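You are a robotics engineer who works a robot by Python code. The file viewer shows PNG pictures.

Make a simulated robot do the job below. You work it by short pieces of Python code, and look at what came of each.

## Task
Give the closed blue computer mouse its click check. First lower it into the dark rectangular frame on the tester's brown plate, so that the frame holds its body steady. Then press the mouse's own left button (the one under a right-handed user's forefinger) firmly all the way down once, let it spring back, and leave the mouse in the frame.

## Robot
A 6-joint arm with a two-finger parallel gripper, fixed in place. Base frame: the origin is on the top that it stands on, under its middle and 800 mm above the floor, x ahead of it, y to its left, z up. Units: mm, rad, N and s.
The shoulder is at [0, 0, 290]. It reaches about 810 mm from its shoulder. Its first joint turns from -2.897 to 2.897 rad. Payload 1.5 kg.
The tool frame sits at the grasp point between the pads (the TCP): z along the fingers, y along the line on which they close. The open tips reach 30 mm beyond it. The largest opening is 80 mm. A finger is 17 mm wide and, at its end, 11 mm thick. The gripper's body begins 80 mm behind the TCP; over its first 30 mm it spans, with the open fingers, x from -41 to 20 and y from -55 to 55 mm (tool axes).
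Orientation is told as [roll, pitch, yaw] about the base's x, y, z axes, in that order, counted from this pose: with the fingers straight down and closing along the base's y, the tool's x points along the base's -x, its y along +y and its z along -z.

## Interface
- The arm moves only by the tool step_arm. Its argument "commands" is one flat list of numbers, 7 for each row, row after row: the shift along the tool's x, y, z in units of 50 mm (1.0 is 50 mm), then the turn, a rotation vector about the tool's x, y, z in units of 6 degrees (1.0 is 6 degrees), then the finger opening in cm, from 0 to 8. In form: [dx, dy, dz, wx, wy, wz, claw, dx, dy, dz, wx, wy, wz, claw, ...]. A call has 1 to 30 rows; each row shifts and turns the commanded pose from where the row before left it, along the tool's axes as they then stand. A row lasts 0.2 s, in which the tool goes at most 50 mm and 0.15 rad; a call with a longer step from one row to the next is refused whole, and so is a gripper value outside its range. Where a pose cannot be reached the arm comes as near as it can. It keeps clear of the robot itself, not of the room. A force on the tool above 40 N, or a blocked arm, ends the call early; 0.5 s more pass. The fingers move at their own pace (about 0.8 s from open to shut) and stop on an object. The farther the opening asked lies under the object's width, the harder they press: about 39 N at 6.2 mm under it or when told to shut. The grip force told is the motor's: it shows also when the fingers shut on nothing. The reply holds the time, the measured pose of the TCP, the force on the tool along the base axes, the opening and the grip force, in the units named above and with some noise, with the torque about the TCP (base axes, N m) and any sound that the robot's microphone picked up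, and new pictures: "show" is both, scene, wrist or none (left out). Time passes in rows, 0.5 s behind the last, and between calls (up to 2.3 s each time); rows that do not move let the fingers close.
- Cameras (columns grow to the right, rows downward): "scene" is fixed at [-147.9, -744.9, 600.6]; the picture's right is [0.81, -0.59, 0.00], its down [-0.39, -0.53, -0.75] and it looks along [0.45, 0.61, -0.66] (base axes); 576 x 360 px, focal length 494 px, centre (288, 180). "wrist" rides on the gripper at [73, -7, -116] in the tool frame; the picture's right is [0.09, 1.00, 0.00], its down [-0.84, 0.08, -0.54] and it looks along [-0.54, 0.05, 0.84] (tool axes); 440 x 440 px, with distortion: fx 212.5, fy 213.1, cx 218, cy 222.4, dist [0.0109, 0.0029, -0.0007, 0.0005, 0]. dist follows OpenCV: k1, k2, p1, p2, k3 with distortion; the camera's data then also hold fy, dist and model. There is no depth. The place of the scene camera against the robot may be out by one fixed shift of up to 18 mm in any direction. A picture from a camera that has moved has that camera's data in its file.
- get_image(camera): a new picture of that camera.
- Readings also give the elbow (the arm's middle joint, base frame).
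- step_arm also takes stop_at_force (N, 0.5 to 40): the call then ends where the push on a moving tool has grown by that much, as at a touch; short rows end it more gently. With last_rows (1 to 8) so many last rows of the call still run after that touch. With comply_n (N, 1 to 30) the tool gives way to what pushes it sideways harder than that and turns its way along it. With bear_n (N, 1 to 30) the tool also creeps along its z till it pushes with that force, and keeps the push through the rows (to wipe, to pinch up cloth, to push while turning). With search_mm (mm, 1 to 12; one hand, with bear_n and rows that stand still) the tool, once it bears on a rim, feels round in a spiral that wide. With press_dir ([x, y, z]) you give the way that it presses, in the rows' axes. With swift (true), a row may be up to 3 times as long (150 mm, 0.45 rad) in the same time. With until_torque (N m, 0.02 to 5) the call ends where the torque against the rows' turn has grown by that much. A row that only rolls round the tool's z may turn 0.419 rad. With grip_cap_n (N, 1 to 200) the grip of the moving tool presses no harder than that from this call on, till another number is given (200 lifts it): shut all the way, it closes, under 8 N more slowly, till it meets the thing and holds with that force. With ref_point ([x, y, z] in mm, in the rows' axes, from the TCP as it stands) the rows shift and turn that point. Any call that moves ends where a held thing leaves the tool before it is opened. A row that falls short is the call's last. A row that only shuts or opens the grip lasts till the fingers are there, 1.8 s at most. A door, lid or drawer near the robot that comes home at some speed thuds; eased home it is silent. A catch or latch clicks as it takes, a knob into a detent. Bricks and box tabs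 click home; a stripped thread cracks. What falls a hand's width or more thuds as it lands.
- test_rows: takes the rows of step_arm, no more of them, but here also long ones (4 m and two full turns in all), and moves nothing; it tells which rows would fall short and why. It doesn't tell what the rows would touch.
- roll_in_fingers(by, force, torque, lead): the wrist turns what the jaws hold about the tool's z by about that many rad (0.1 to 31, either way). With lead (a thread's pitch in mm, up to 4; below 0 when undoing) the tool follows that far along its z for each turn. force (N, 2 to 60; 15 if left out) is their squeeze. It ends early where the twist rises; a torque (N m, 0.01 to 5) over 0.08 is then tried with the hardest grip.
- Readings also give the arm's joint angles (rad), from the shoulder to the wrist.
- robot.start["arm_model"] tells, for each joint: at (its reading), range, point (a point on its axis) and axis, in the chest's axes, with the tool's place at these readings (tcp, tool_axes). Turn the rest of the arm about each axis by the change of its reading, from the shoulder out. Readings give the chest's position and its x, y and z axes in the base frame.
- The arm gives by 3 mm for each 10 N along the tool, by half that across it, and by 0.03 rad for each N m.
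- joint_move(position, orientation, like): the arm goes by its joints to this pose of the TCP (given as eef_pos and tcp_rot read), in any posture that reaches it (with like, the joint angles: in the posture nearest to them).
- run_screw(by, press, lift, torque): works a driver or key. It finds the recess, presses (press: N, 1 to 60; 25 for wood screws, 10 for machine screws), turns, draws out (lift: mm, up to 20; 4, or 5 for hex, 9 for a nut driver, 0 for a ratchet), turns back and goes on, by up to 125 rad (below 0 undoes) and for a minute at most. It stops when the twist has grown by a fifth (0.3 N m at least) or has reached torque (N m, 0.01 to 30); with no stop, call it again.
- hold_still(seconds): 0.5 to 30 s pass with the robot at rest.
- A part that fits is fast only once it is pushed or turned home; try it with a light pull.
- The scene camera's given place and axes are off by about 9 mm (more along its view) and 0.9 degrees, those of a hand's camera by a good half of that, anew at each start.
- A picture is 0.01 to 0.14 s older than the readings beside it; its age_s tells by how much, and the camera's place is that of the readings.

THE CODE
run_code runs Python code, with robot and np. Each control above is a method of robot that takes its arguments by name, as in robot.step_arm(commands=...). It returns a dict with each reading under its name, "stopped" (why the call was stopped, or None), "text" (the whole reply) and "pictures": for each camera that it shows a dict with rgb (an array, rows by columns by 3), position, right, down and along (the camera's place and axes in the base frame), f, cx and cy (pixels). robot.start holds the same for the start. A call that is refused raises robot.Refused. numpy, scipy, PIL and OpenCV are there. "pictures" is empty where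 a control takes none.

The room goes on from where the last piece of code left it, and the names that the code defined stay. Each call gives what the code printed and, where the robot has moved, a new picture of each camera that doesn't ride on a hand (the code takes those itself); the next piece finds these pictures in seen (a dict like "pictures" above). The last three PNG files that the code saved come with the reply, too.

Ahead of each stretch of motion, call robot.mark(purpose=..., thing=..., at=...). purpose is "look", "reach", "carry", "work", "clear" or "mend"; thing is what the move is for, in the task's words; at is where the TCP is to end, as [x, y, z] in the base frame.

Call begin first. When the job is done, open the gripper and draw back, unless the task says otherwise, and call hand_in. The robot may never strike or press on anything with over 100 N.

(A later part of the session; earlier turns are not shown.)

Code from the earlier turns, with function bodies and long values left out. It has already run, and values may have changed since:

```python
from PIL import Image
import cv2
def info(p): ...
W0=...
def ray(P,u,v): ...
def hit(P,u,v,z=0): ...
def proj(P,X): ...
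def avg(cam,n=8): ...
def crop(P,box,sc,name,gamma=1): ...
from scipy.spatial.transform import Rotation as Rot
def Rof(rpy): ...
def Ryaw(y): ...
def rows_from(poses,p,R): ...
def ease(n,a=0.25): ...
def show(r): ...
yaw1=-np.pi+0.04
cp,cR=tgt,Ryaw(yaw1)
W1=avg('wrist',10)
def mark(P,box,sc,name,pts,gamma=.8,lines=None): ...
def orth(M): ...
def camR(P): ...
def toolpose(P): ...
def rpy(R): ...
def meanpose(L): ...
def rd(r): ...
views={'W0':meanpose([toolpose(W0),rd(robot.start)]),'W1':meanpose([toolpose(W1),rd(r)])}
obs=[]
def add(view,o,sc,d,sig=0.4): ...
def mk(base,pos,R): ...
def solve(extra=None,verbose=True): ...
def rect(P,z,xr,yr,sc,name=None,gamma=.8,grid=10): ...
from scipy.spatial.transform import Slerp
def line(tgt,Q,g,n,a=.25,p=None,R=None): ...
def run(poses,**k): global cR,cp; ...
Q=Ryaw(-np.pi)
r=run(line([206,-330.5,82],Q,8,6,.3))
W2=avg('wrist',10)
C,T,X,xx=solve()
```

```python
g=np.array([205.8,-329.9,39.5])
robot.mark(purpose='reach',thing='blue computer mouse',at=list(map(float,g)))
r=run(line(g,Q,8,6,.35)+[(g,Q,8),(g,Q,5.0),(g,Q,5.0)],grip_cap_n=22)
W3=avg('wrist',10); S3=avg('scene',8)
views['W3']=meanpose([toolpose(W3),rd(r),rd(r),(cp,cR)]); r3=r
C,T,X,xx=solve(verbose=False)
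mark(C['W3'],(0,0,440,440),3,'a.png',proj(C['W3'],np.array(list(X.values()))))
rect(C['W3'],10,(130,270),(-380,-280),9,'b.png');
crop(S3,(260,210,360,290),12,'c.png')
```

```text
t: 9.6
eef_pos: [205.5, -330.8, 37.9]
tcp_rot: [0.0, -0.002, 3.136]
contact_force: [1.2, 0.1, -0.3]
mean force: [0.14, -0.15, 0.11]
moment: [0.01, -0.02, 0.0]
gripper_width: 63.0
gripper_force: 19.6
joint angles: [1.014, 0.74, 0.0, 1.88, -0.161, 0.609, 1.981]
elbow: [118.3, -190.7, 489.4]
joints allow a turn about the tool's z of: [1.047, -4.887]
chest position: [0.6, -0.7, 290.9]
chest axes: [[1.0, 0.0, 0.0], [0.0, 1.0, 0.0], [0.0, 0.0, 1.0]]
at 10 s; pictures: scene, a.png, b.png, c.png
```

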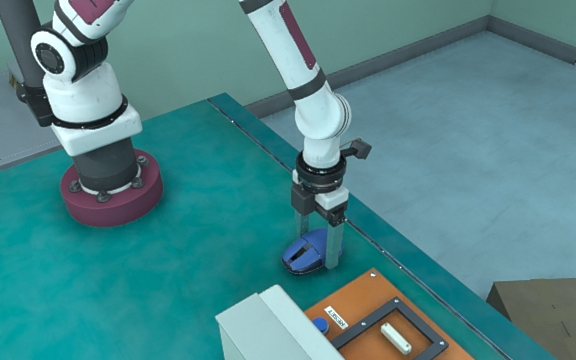

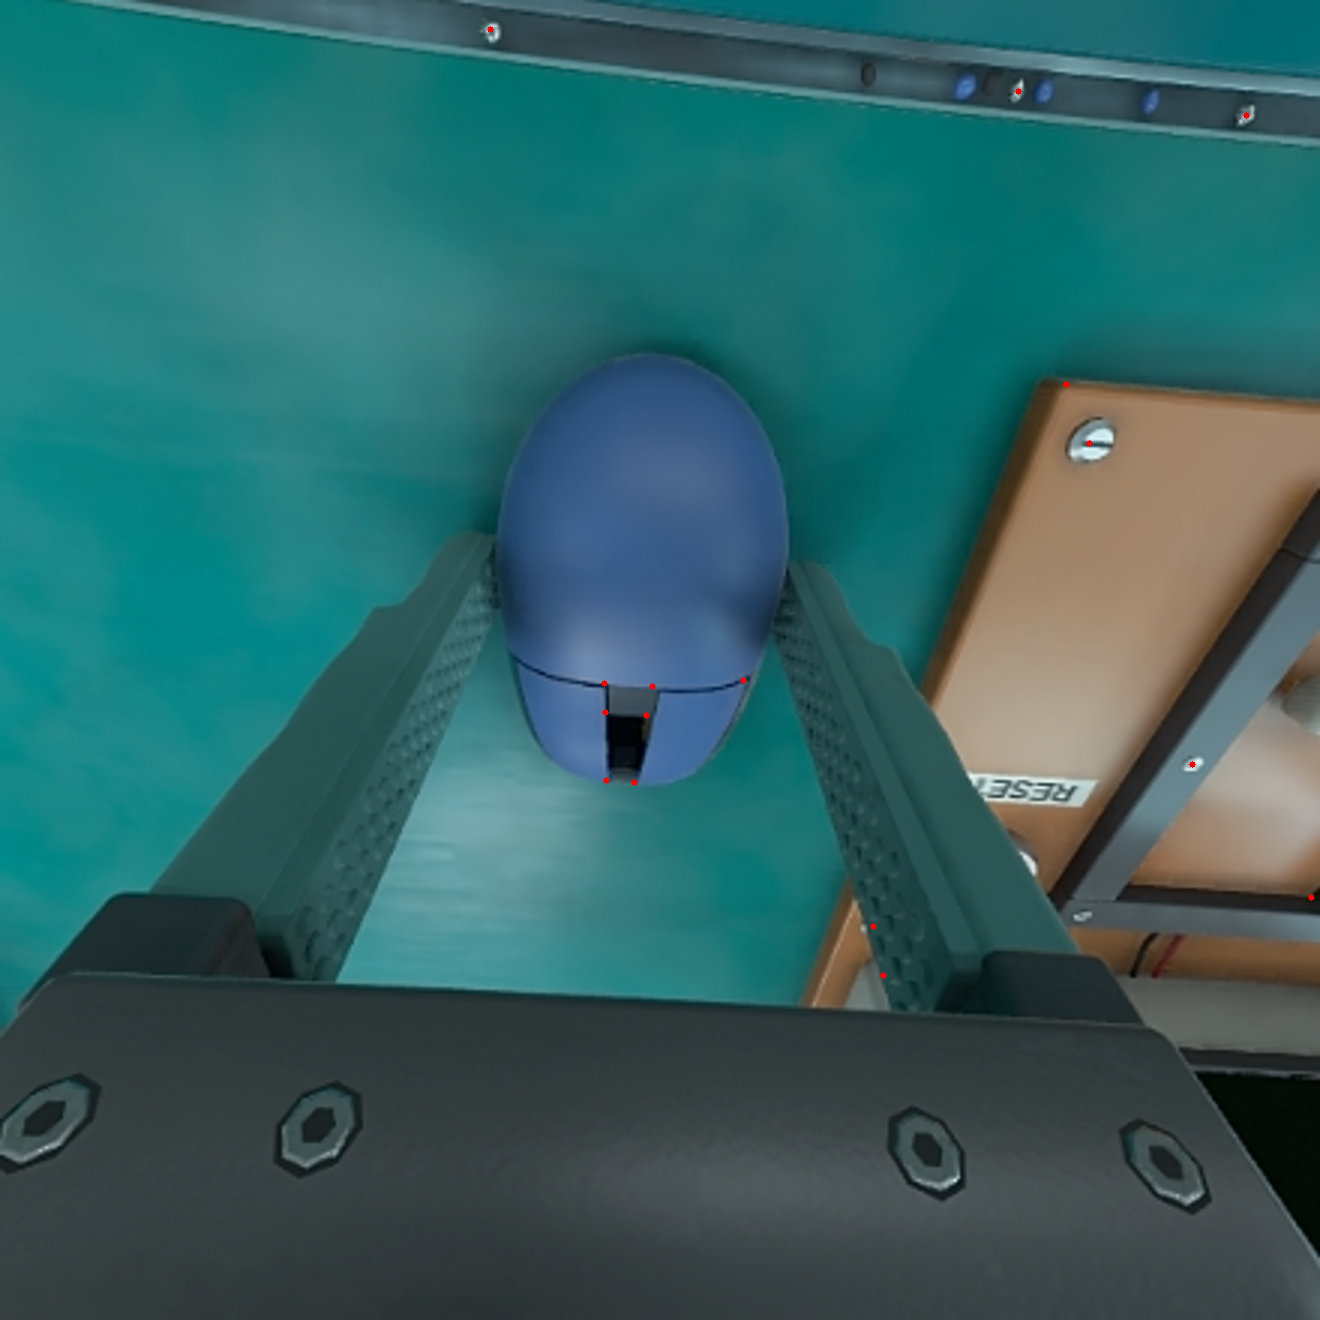

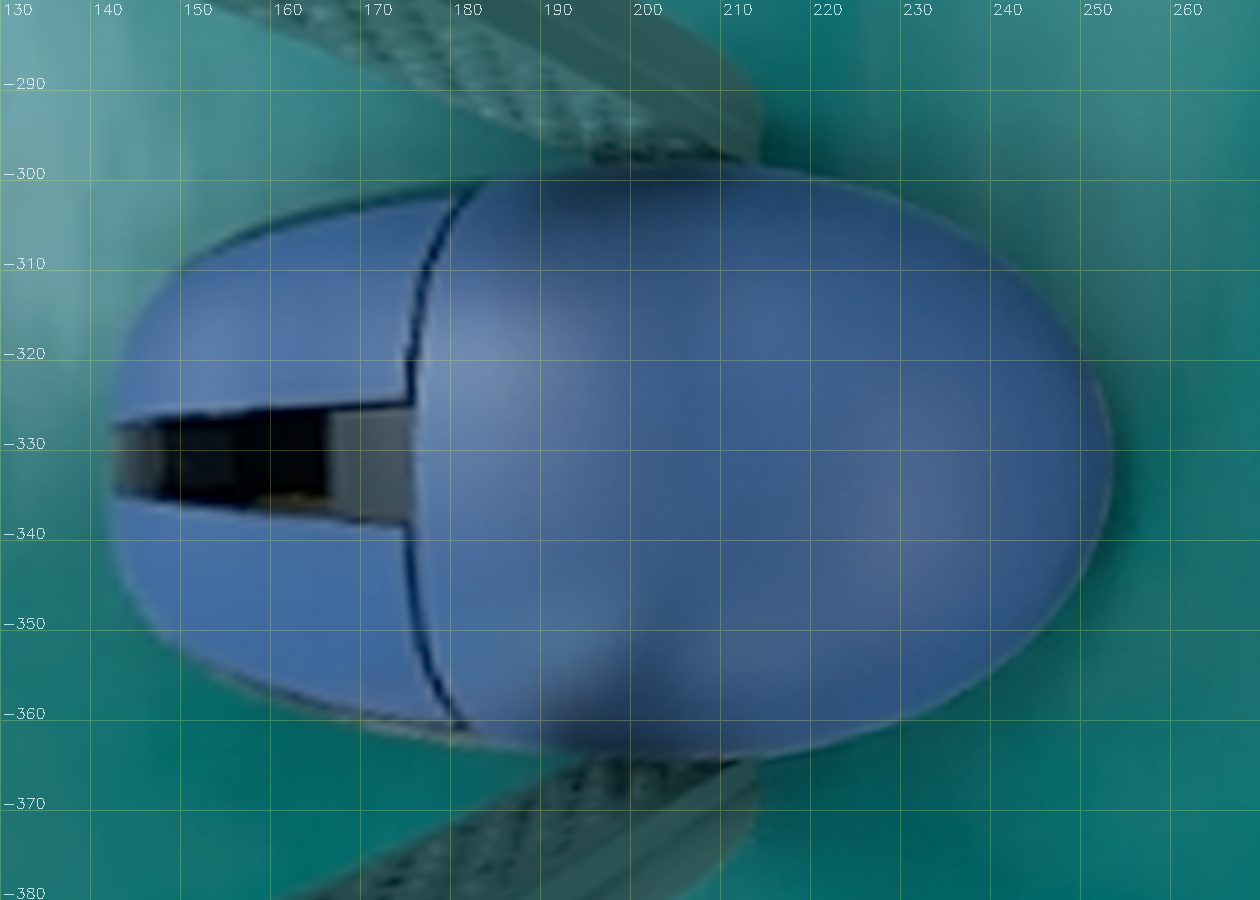

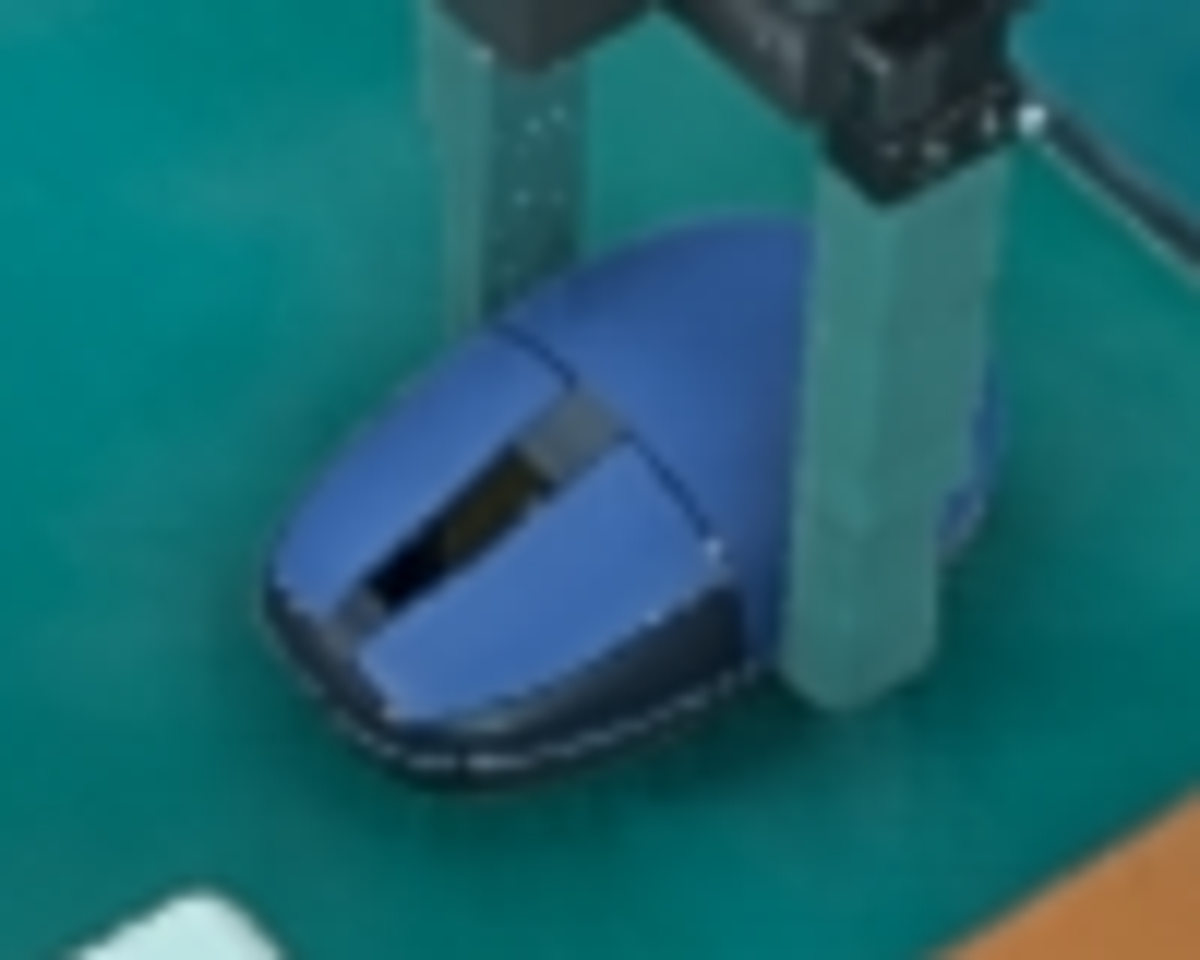

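```python
from math import comb
def bez(ctrl,Q,g,n,a=.3):
    ctrl=np.array([cp]+list(ctrl),float);k=len(ctrl)-1;t=np.linspace(0,1,400)[:,None]
    B=sum(comb(k,i)*t**i*(1-t)**(k-i)*ctrl[i] for i in range(k+1))
    L=np.r_[0,np.cumsum(np.linalg.norm(np.diff(B,axis=0),axis=1))];L/=L[-1]
    sl=Slerp([0,1],Rot.from_matrix([cR,Q]))
    return [(np.array([np.interp(s,L,B[:,j]) for j in range(3)]),sl(min(s,1)).as_matrix(),g) for s in ease(n,a)]
ps=bez([[205.8,-329.9,100],[205,-335,90],[175.8,-518.8,100],[175.8,-518.8,73]],Q,5.0,14)
print(np.array([p[0] for p in ps]).round(0))
robot.mark(purpose='carry',thing='blue computer mouse',at=[175.5,-519.3,48.5])
r=run(ps); r4=r
W4=avg('wrist',10); S4=avg('scene',8)
views['W4']=meanpose([toolpose(W4),rd(r),rd(r)])
C,T,X,xx=solve(verbose=False)
mark(C['W4'],(0,0,440,440),3,'a.png',proj(C['W4'],np.array(list(X.values()))))
crop(S4,(290,235,490,360),8,'c.png')
```

```text
[[ 206. -330.   42.]
 [ 206. -330.   51.]
 [ 206. -332.   64.]
 [ 204. -343.   80.]
 [ 200. -364.   88.]
 [ 197. -387.   91.]
 [ 193. -410.   91.]
 [ 189. -433.   91.]
 [ 186. -457.   90.]
 [ 182. -480.   88.]
 [ 179. -499.   85.]
 [ 177. -512.   81.]
 [ 176. -518.   76.]
 [ 176. -519.   73.]]
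t: 12.7
eef_pos: [176.5, -519.8, 73.1]
tcp_rot: [-0.001, -0.002, 3.136]
contact_force: [-0.3, 0.0, -0.9]
moment: [-0.01, 0.01, 0.0]
gripper_width: 63.0
gripper_force: 19.5
joint angles: [1.243, 1.126, 0.0, 0.892, -0.375, 1.328, 1.532]
elbow: [91.9, -270.6, 392.4]
joints allow a turn about the tool's z of: [1.396, -4.538]
chest position: [0.6, -0.7, 290.9]
chest axes: [[1.0, 0.0, 0.0], [0.0, 1.0, 0.0], [0.0, 0.0, 1.0]]
at 13 s; pictures: scene, a.png, c.png
```

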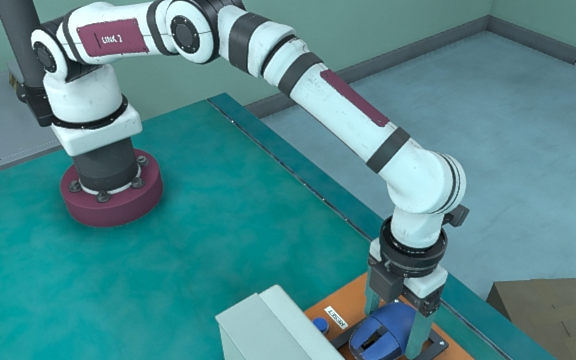

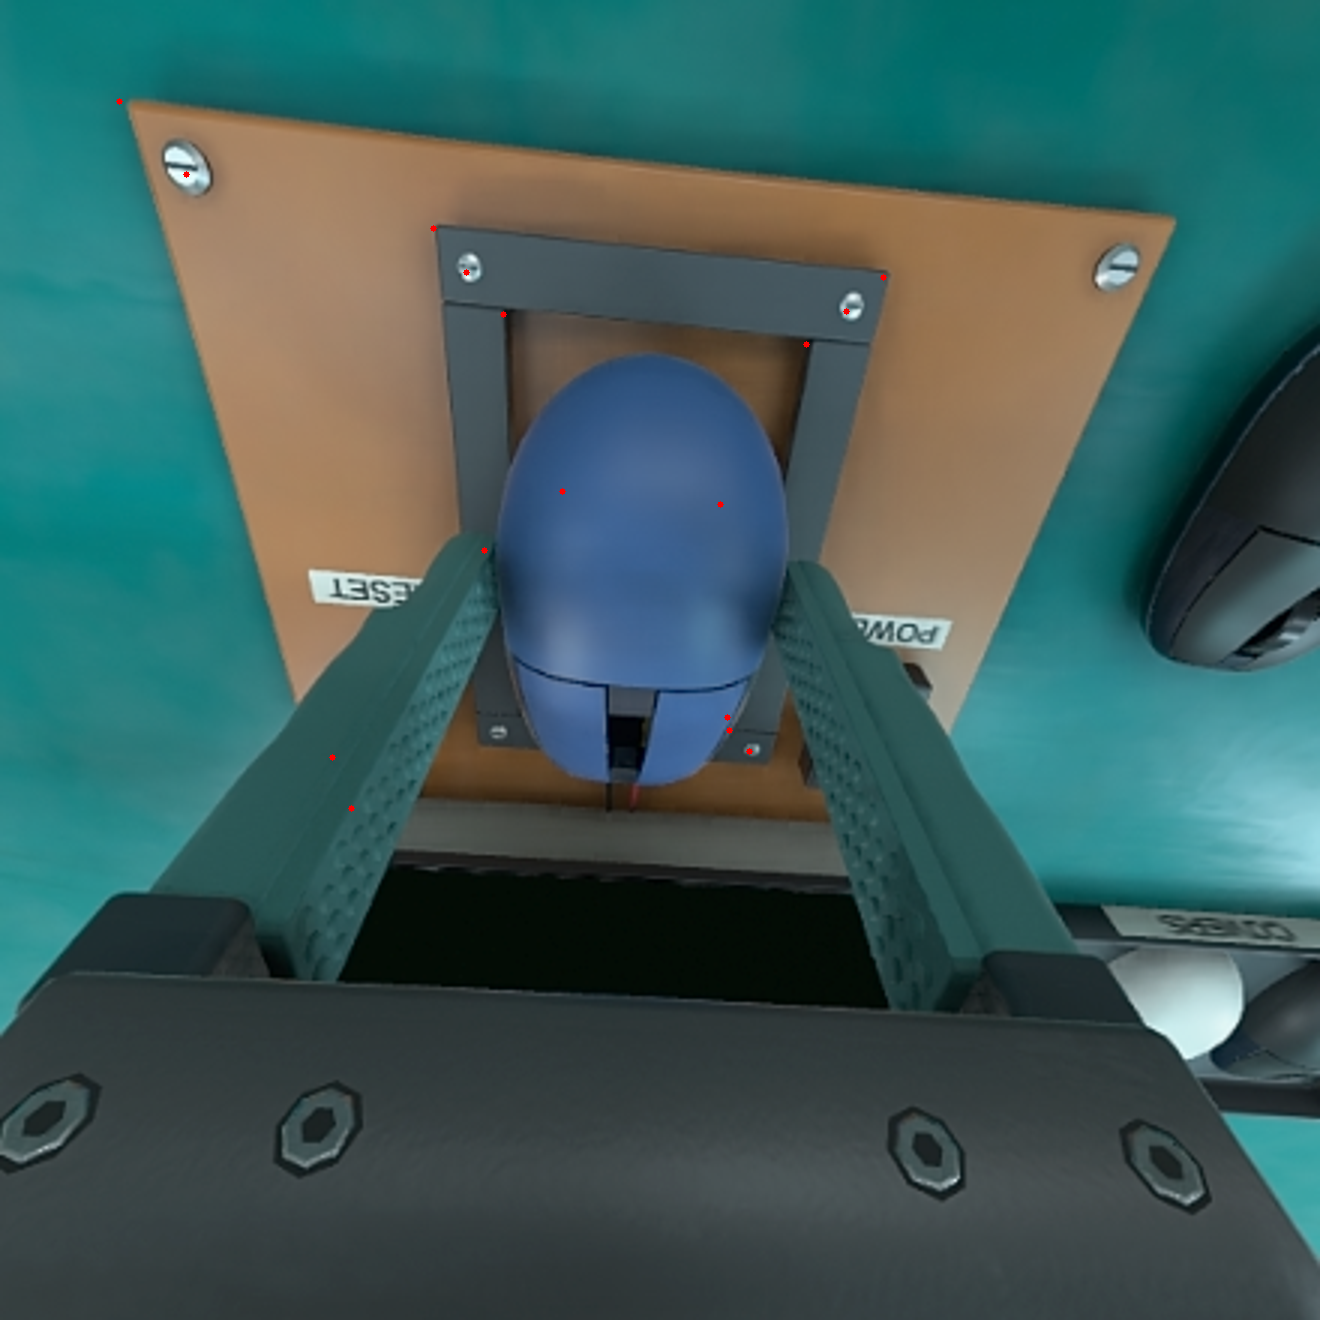

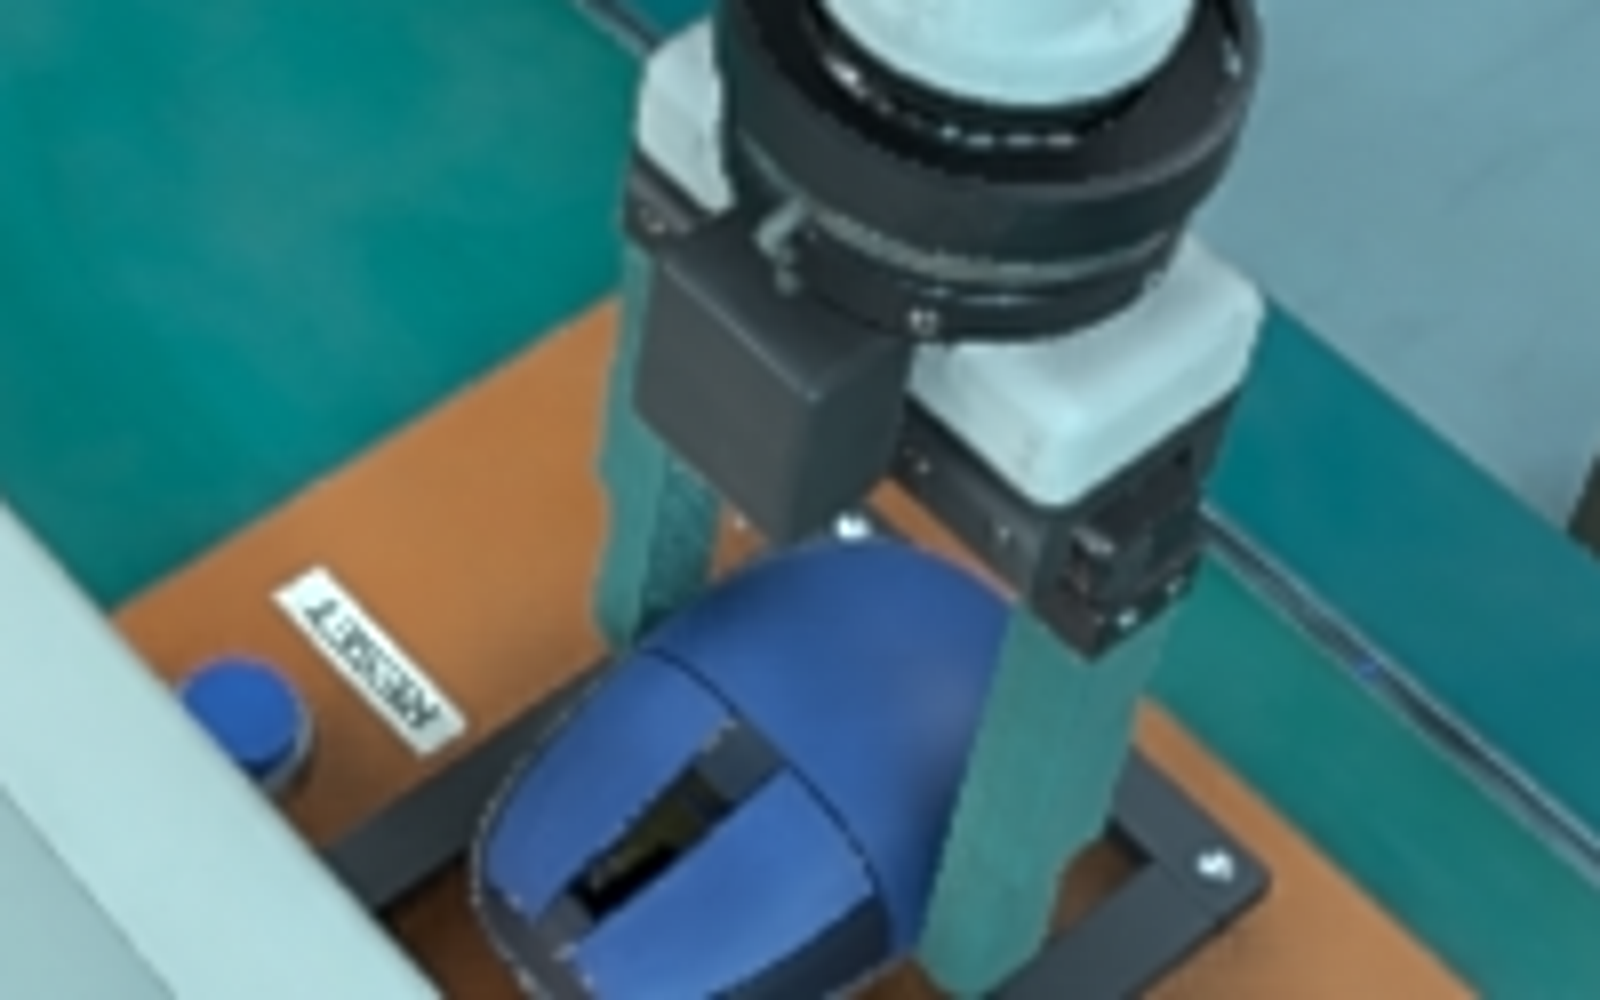

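```python
obs[:]=[o for o in obs if o[1]!='pc']
add('W4',(0,0),3,dict(ps=(187,168),sA=(469,267),sB=(852,306),oA=(437,225),oB=(888,272),iA=(506,309),iB=(812,339),sD=(752,749),sC=(498,732)),.4)
add('W3',(0,0),3,dict(k3=(492,32),k2=(1018,90),k1=(1246,115),ps=(1091,441),sM=(1192,764),sC=(1082,916)),.5)
C,T,X,xx=solve()
print(T['W4'][0],rpy(T['W4'][1]),T['W3'][0],rpy(T['W3'][1]))
fc=(X['sA']+X['sB']+X['sC']+X['sD'])/4; print('frame centre',fc)
rect(C['W4'],17.5,(90,250),(-580,-460),8,'a.png')
rect(C['W4'],T['W4'][0][2]-T['W3'][0][2]+9,(90,250),(-580,-460),8,'b.png')
Sx=dict(C['S']);Sx['rgb']=S4['rgb']
rect(Sx,T['W4'][0][2]-T['W3'][0][2]+7,(90,250),(-580,-460),8,'c.png');
```

```text
cost 15.719026700895984 121
[  3.195   2.986  12.447  -0.001   0.002  -0.001  -2.118 -12.954   6.176   0.013  -0.004  -0.003   0.73   -1.327  -0.284]
[0.459 0.663 0.877 0.004 0.003 0.002 2.673 2.988 2.079 0.003 0.003 0.003 0.25  0.869 0.167]
[[-0.05   0.102 -0.001  0.001  0.     0.   ]
 [-0.023  0.199  0.078  0.001  0.     0.   ]
 [ 0.238 -0.451 -0.11  -0.001 -0.001  0.002]
 [ 0.115 -0.009  0.095  0.    -0.001 -0.001]
 [-0.292  0.099  0.026  0.     0.001 -0.   ]]
bs [  68.5 -426.6   18.1] [2.8 1.4 3. ]
g1 [ 192.9 -325.1   34. ] [0.6 0.5 1.2]
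g2 [ 192.7 -335.4   33.3] [0.6 0.4 1.2]
g3 [ 182.3 -325.4   29.9] [0.6 0.5 1.2]
g4 [ 182.3 -335.    29.8] [0.6 0.5 1.2]
iA [ 226.8 -485.7   17.5] [0.5 0.4 0.9]
iB [ 226.9 -554.6   17.6] [0.5 0.6 1. ]
iD [ 116.6 -553.4   20.3] [1.9 2.7 2.6]
iDb [ 115.2 -553.9   11.7] [1.9 2.7 2.7]
k1 [ 297.4 -428.7   -0.4] [0.4 0.5 0.7]
k2 [ 297.6 -388.4   -0.1] [0.4 0.4 0.7]
k3 [ 297.1 -299.3   -0.1] [0.4 0.4 0.7]
k4 [ 297.3 -236.3    0.3] [0.5 0.5 0.7]
k5 [ 297.5 -182.2   -0.4] [0.7 0.7 0.8]
k6 [296.3  80.3   0.1] [1.2 1.5 0.9]
lfi [ 150.3 -334.3   18. ] [0.7 0.5 1.2]
lro [ 191.6 -356.    26.9] [0.6 0.5 1.2]
oA [ 240.8 -471.9   17. ] [0.5 0.4 0.9]
oB [ 240.9 -568.    17.7] [0.6 0.6 1. ]
pin1 [ 190.7 -500.3   25.1] [0.5 0.6 0.9]
pin2 [ 190.9 -539.2   25.5] [0.6 0.6 1. ]
ps [ 245.3 -420.    11.2] [0.4 0.4 0.8]
ps2 [  85.6 -420.3   11.2] [2.6 1.3 3.1]
rfi [ 150.5 -326.6   18.2] [0.7 0.5 1.2]
sA [ 234.  -478.4   18.7] [0.4 0.4 0.8]
sB [ 234.1 -561.6   18.6] [0.6 0.6 1. ]
sC [ 106.9 -478.7   18.5] [0.8 0.5 1.2]
sD [ 107.5 -561.6   18.9] [0.9 0.8 1.3]
sM [ 170.5 -478.6   18.6] [0.5 0.5 0.9]
[ 0.5 -0.5 -0.1 -0.1 -0.5 -0.  -0.2  0.8 -0.1 -0.5 -0.3 -0.5  0.3  0.8 -0.4 -0.   0.5  0.2  0.2  0.2 -0.4 -0.1 -0.1  0.3 -0.4  0.1]
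[ 176.26  -519.798   72.779] [-0.001 -0.004  3.136] [ 205.708 -330.878   38.825] [-0.    -0.001  3.137]
frame centre [ 170.619 -520.086   18.653]
at 13 s; pictures: a.png, b.png, c.png
```

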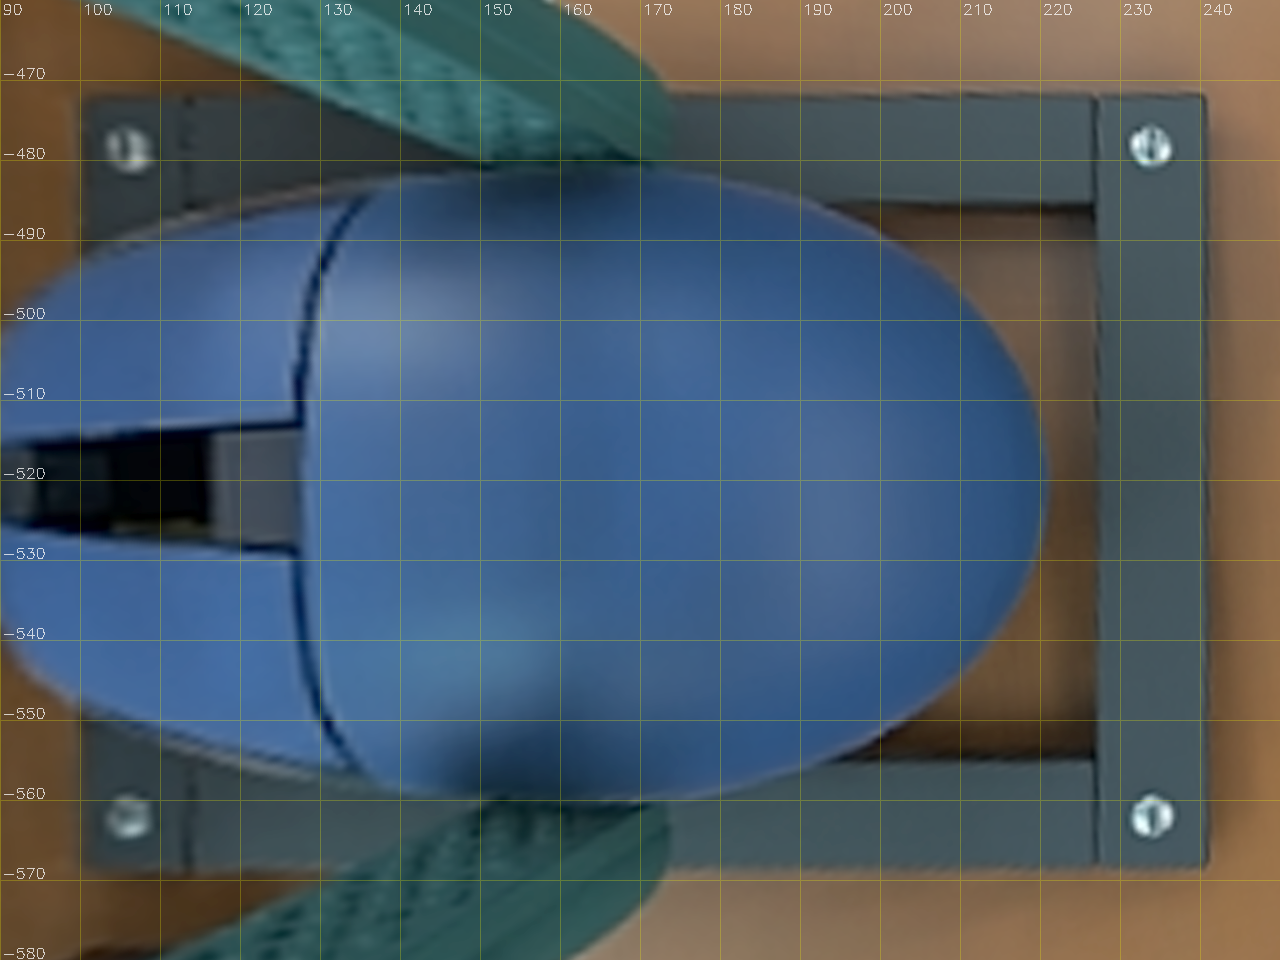

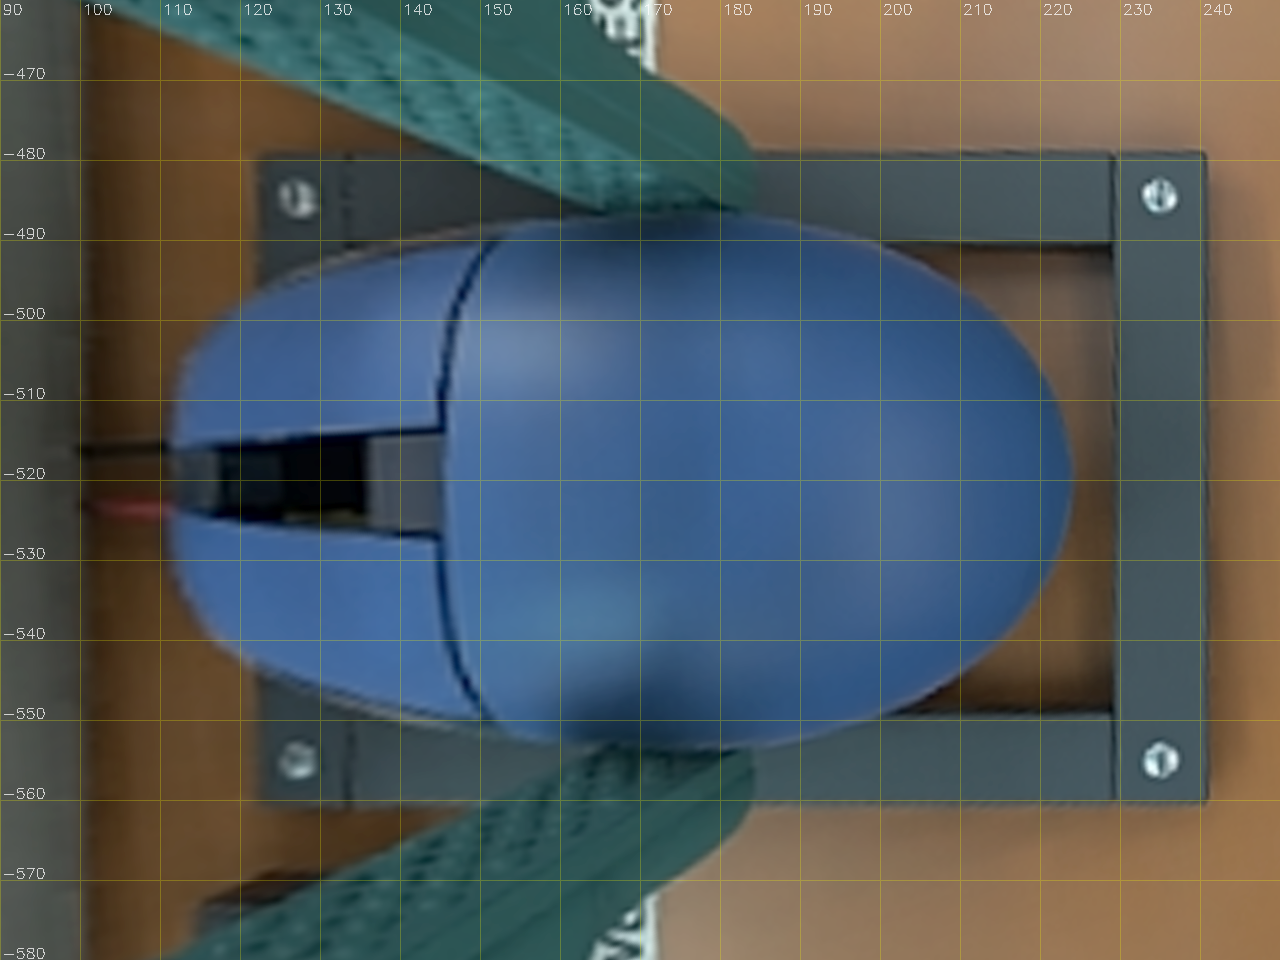

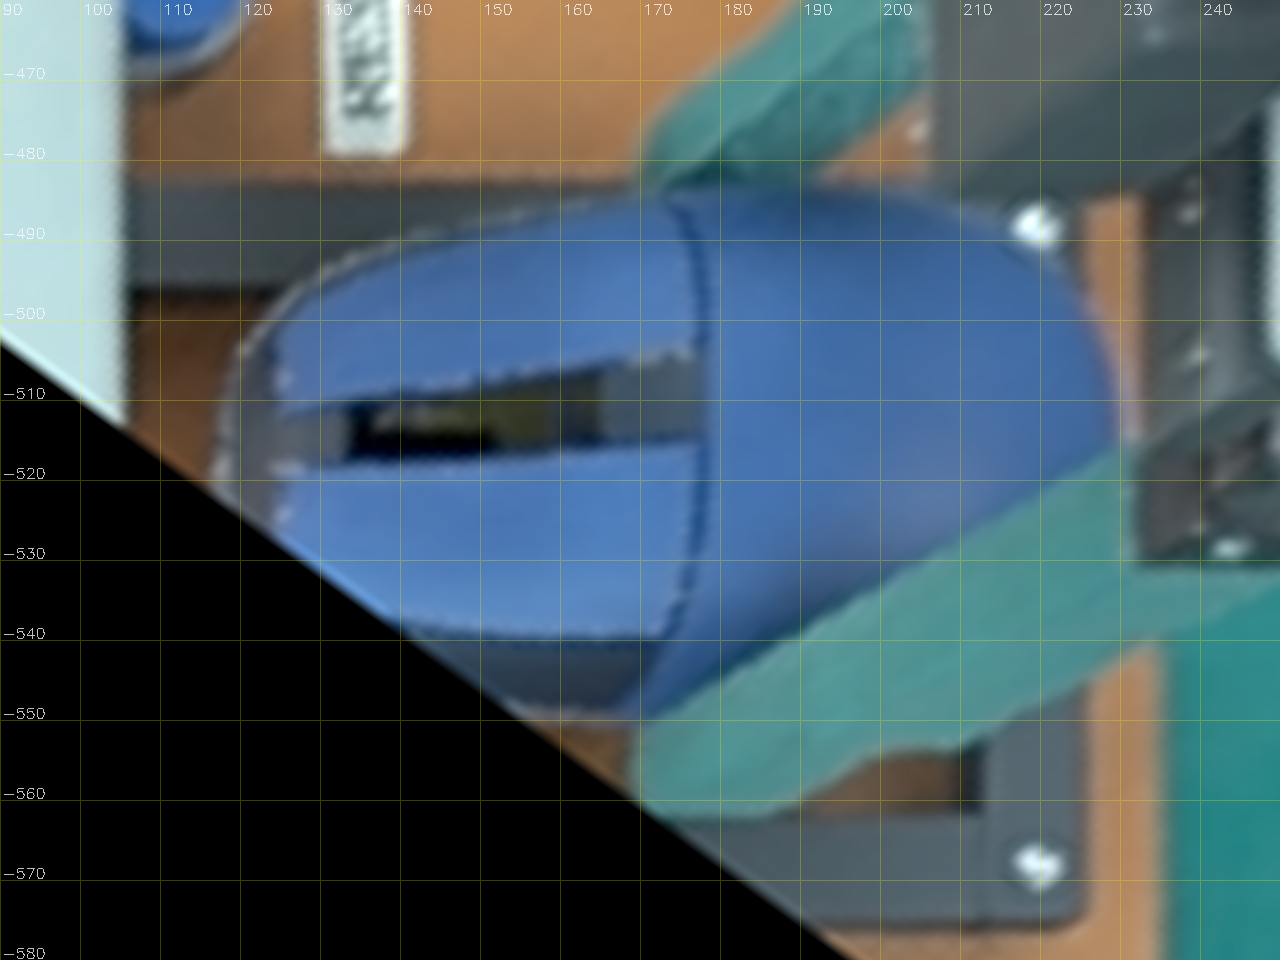

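```python
robot.mark(purpose='carry',thing='blue computer mouse',at=[176,-519.6,48.5])
ps=[(np.array([175.8,-518.8,z]),Q,5.0) for z in [70,65.5,61,57.5,54.5,52.5,51,49.8,48.8,47.8,46.8]]
r=run(ps,stop_at_force=5); r5=r
W5=avg('wrist',10); S5=avg('scene',8)
views['W5']=meanpose([toolpose(W5),rd(r),rd(r)])
C,T,X,xx=solve(verbose=False)
print(T['W5'][0])
mark(C['W5'],(0,0,440,440),3,'a.png',proj(C['W5'],np.array(list(X.values()))))
crop(S5,(290,235,490,360),8,'c.png')
```

```text
t: 14.4
eef_pos: [175.8, -519.5, 58.3]
tcp_rot: [0.0, -0.002, 3.136]
contact_force: [-0.9, -1.4, -0.7]
moment: [-0.02, 0.03, -0.01]
gripper_width: 63.0
gripper_force: 18.7
joint angles: [1.244, 1.15, 0.0, 0.901, -0.361, 1.286, 1.546]
elbow: [89.5, -271.2, 381.6]
joints allow a turn about the tool's z of: [1.396, -4.538]
chest position: [0.6, -0.7, 290.9]
chest axes: [[1.0, 0.0, 0.0], [0.0, 1.0, 0.0], [0.0, 0.0, 1.0]]
stopped in row 6: the force on the tool changed by as much as was asked; the commanded pose now lies on the row's line, as far along as the tool got
STOPPED stopped in row 6: the force on the tool changed by as much as was asked; the commanded pose now lies on the row's line, as far along as the tool got
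[ 175.516 -519.604   58.014]
at 14 s; pictures: scene, a.png, c.png
```

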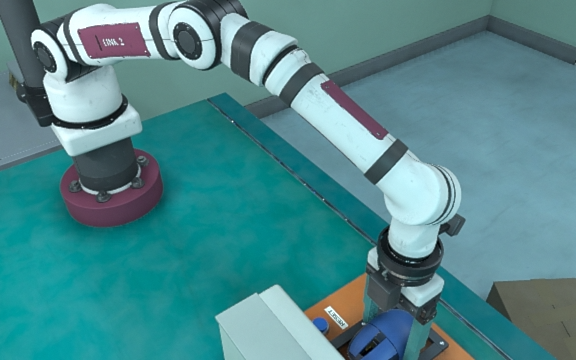

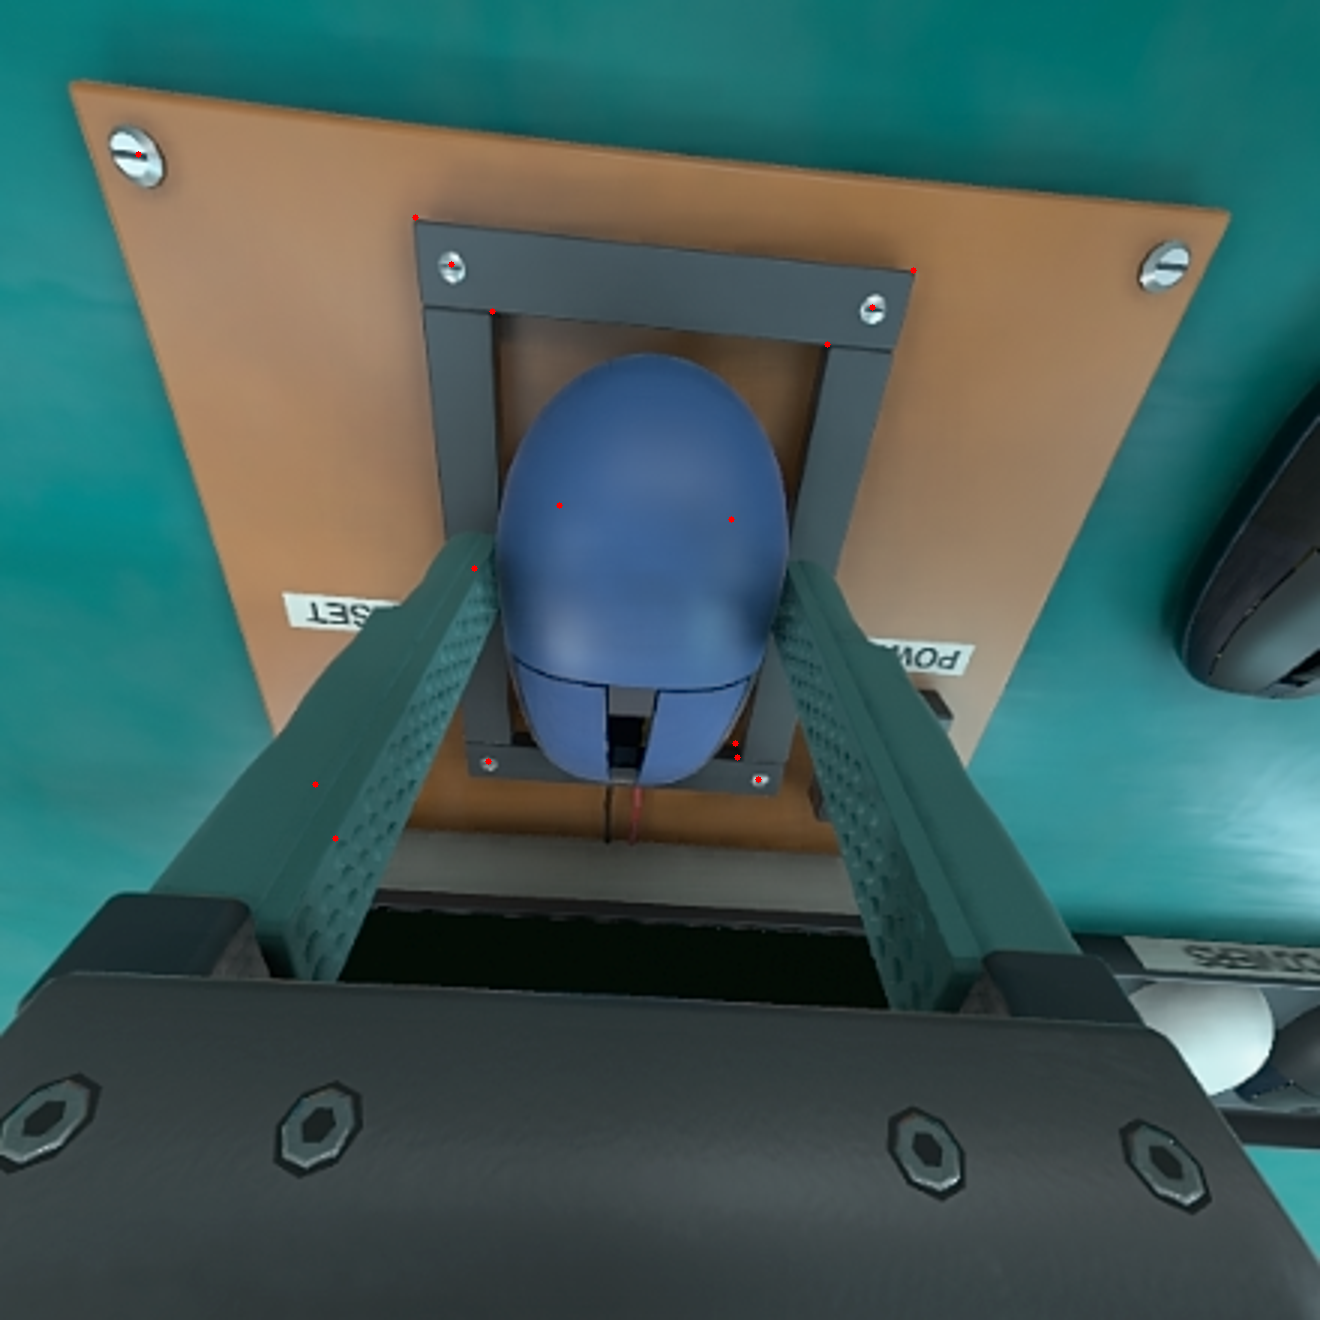

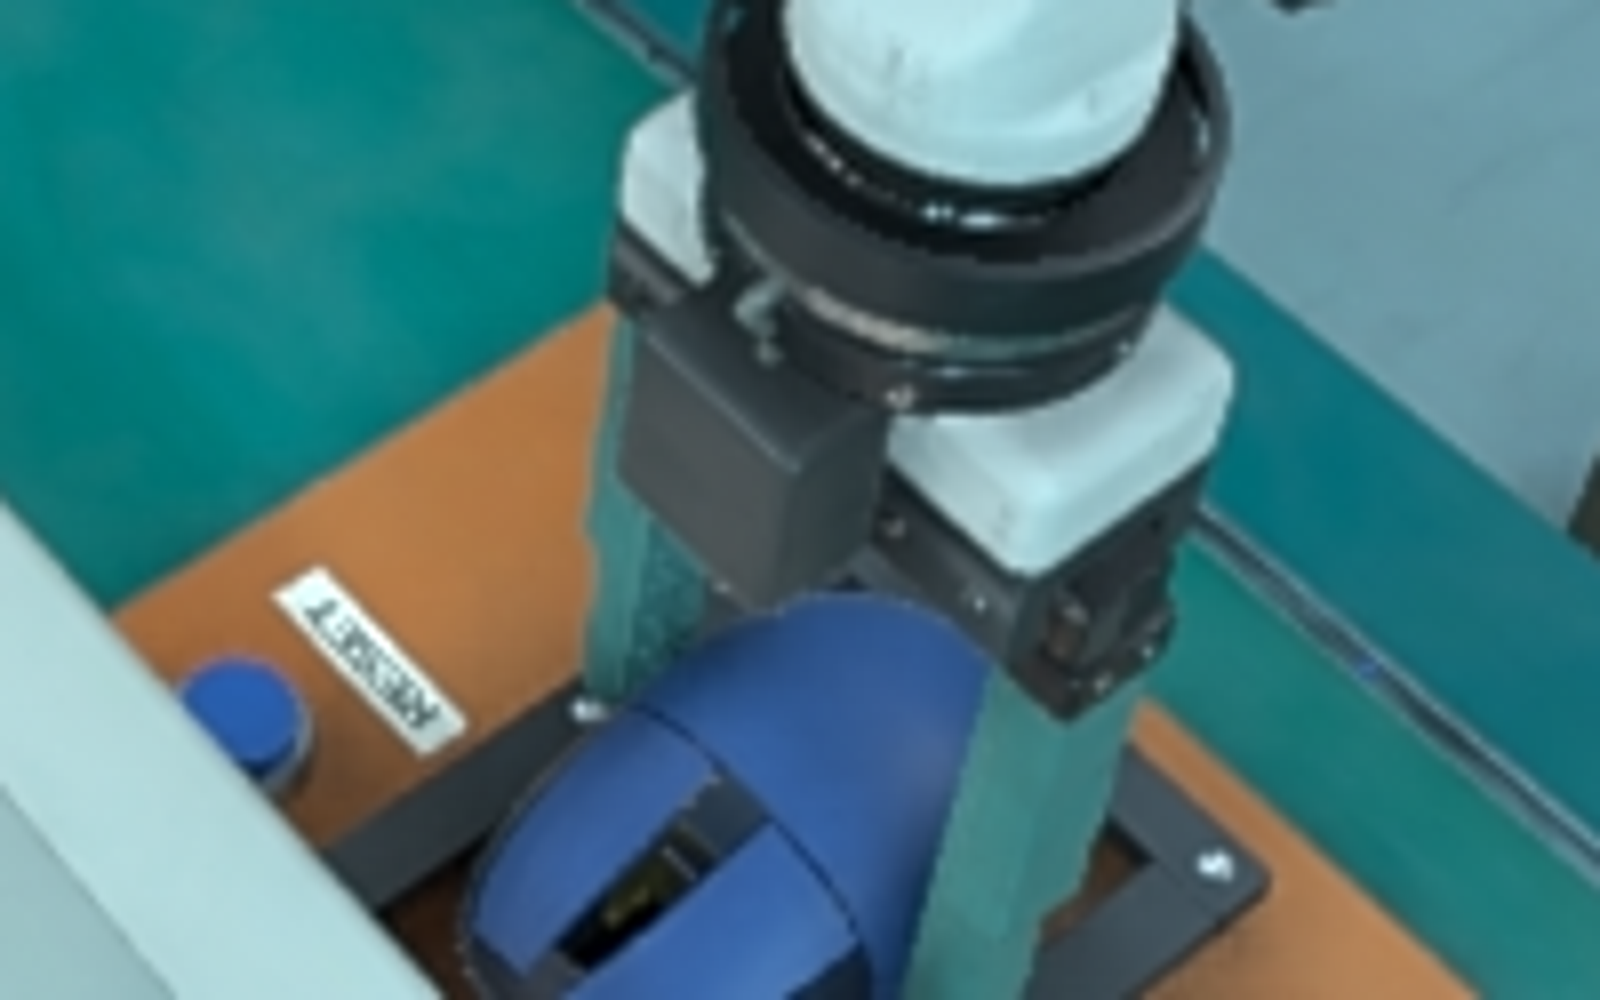

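```python
r=robot.hold_still(seconds=1.0); show(r)
a=W4['rgb'].astype(float).mean(2); b=W5['rgb'].astype(float).mean(2)
def shift(a,b,box):
    A=a[box[1]:box[3],box[0]:box[2]].astype(np.float32);B=b[box[1]:box[3],box[0]:box[2]].astype(np.float32)
    A=A-cv2.GaussianBlur(A,(0,0),3);B=B-cv2.GaussianBlur(B,(0,0),3)
    M=np.eye(2,3,dtype=np.float32); c,M=cv2.findTransformECC(A,B,M,cv2.MOTION_TRANSLATION,(3,100,1e-6),None,1); return c,M[:,2]
print(shift(a,b,(185,220,235,250)),shift(W3['rgb'].mean(2),a,(185,220,235,250)))
add('W5',(0,0),3,dict(ps=(137,156),sA=(452,267),sB=(873,309),oA=(416,220),oB=(914,272),iA=(493,313),iB=(828,346),sD=(759,780),sC=(489,763)),.4)
C,T,X,xx=solve()
print(T['W5'][0],T['W3'][0])
rect(C['W5'],17.5,(90,250),(-580,-460),8,'a.png')
rect(C['W5'],T['W5'][0][2]-T['W3'][0][2]+9,(90,250),(-580,-460),8,'b.png')
crop(W1,(315,150,385,195),20,'c.png',.9)
```

```text
t: 15.4
eef_pos: [175.8, -519.5, 58.4]
tcp_rot: [0.0, -0.002, 3.136]
contact_force: [-0.6, -0.5, -0.3]
mean force: [-0.2, -1.04, -0.37]
moment: [0.01, 0.0, 0.0]
gripper_width: 63.0
gripper_force: 18.9
joint angles: [1.244, 1.15, 0.0, 0.901, -0.361, 1.286, 1.546]
elbow: [89.5, -271.2, 381.6]
chest position: [0.6, -0.7, 290.9]
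chest axes: [[1.0, 0.0, 0.0], [0.0, 1.0, 0.0], [0.0, 0.0, 1.0]]
(0.9815515056436377, array([0.076, 0.034], dtype=float32)) (0.9772961291901411, array([ 0.095, -0.004], dtype=float32))
cost 16.595081131642534 139
[  3.192   2.935  12.358  -0.001   0.002  -0.001  -2.371 -13.183   5.944   0.013  -0.003  -0.002   0.743  -1.359  -0.281]
[0.436 0.655 0.844 0.003 0.002 0.002 2.624 2.939 1.878 0.003 0.003 0.003 0.248 0.856 0.166]
[[-0.046  0.082  0.016  0.001  0.     0.   ]
 [-0.04   0.218  0.106  0.001 -0.     0.   ]
 [ 0.22  -0.454 -0.107 -0.001 -0.001  0.002]
 [ 0.083 -0.02   0.098  0.    -0.001 -0.001]
 [-0.417  0.02   0.122  0.001  0.001 -0.   ]
 [ 0.16   0.094 -0.146 -0.001  0.    -0.   ]]
bs [  68.4 -426.6   18.2] [2.8 1.4 3. ]
g1 [ 192.9 -325.1   34. ] [0.6 0.5 1.2]
g2 [ 192.6 -335.4   33.4] [0.6 0.4 1.2]
g3 [ 182.3 -325.4   29.9] [0.6 0.5 1.2]
g4 [ 182.2 -335.    29.8] [0.6 0.5 1.2]
iA [ 226.7 -485.8   17.6] [0.4 0.3 0.8]
iB [ 226.8 -554.6   17.7] [0.5 0.5 1. ]
iD [ 116.4 -553.4   20.5] [1.9 2.7 2.6]
iDb [ 115.1 -553.9   11.9] [1.9 2.7 2.7]
k1 [ 297.4 -428.7   -0.4] [0.4 0.5 0.7]
k2 [ 297.5 -388.4   -0.1] [0.4 0.4 0.7]
k3 [ 297.1 -299.3   -0.1] [0.4 0.4 0.7]
k4 [ 297.3 -236.3    0.2] [0.5 0.5 0.7]
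k5 [ 297.5 -182.2   -0.4] [0.7 0.7 0.8]
k6 [296.4  80.3   0.1] [1.1 1.5 0.9]
lfi [ 150.2 -334.3   18.1] [0.7 0.5 1.2]
lro [ 191.6 -356.1   26.9] [0.6 0.5 1.2]
oA [ 240.7 -472.    17.1] [0.4 0.4 0.9]
oB [ 240.8 -568.1   17.8] [0.5 0.5 1. ]
pin1 [ 190.6 -500.3   25.2] [0.5 0.5 0.9]
pin2 [ 190.7 -539.3   25.6] [0.6 0.5 1. ]
ps [ 245.3 -420.    11.4] [0.4 0.3 0.8]
ps2 [  85.5 -420.3   11.3] [2.6 1.3 3.1]
rfi [ 150.5 -326.6   18.2] [0.7 0.5 1.2]
sA [ 233.9 -478.5   18.7] [0.4 0.3 0.8]
sB [ 234.  -561.7   18.7] [0.5 0.5 1. ]
sC [ 106.7 -478.8   18.5] [0.7 0.4 1.1]
sD [ 107.4 -561.5   19.1] [0.9 0.6 1.3]
sM [ 170.4 -478.7   18.7] [0.5 0.5 0.9]
[ 0.6 -0.4 -0.1 -0.1 -0.5 -0.1 -0.2  0.7 -0.1 -0.5 -0.3 -0.5  0.3  0.8 -0.4  0.   0.4  0.2  0.2  0.2 -0.4 -0.1 -0.1  0.2 -0.4  0.1]
[ 175.676 -519.51    57.868] [ 205.675 -330.89    38.827]
at 15 s; pictures: scene, a.png, b.png, c.png
```

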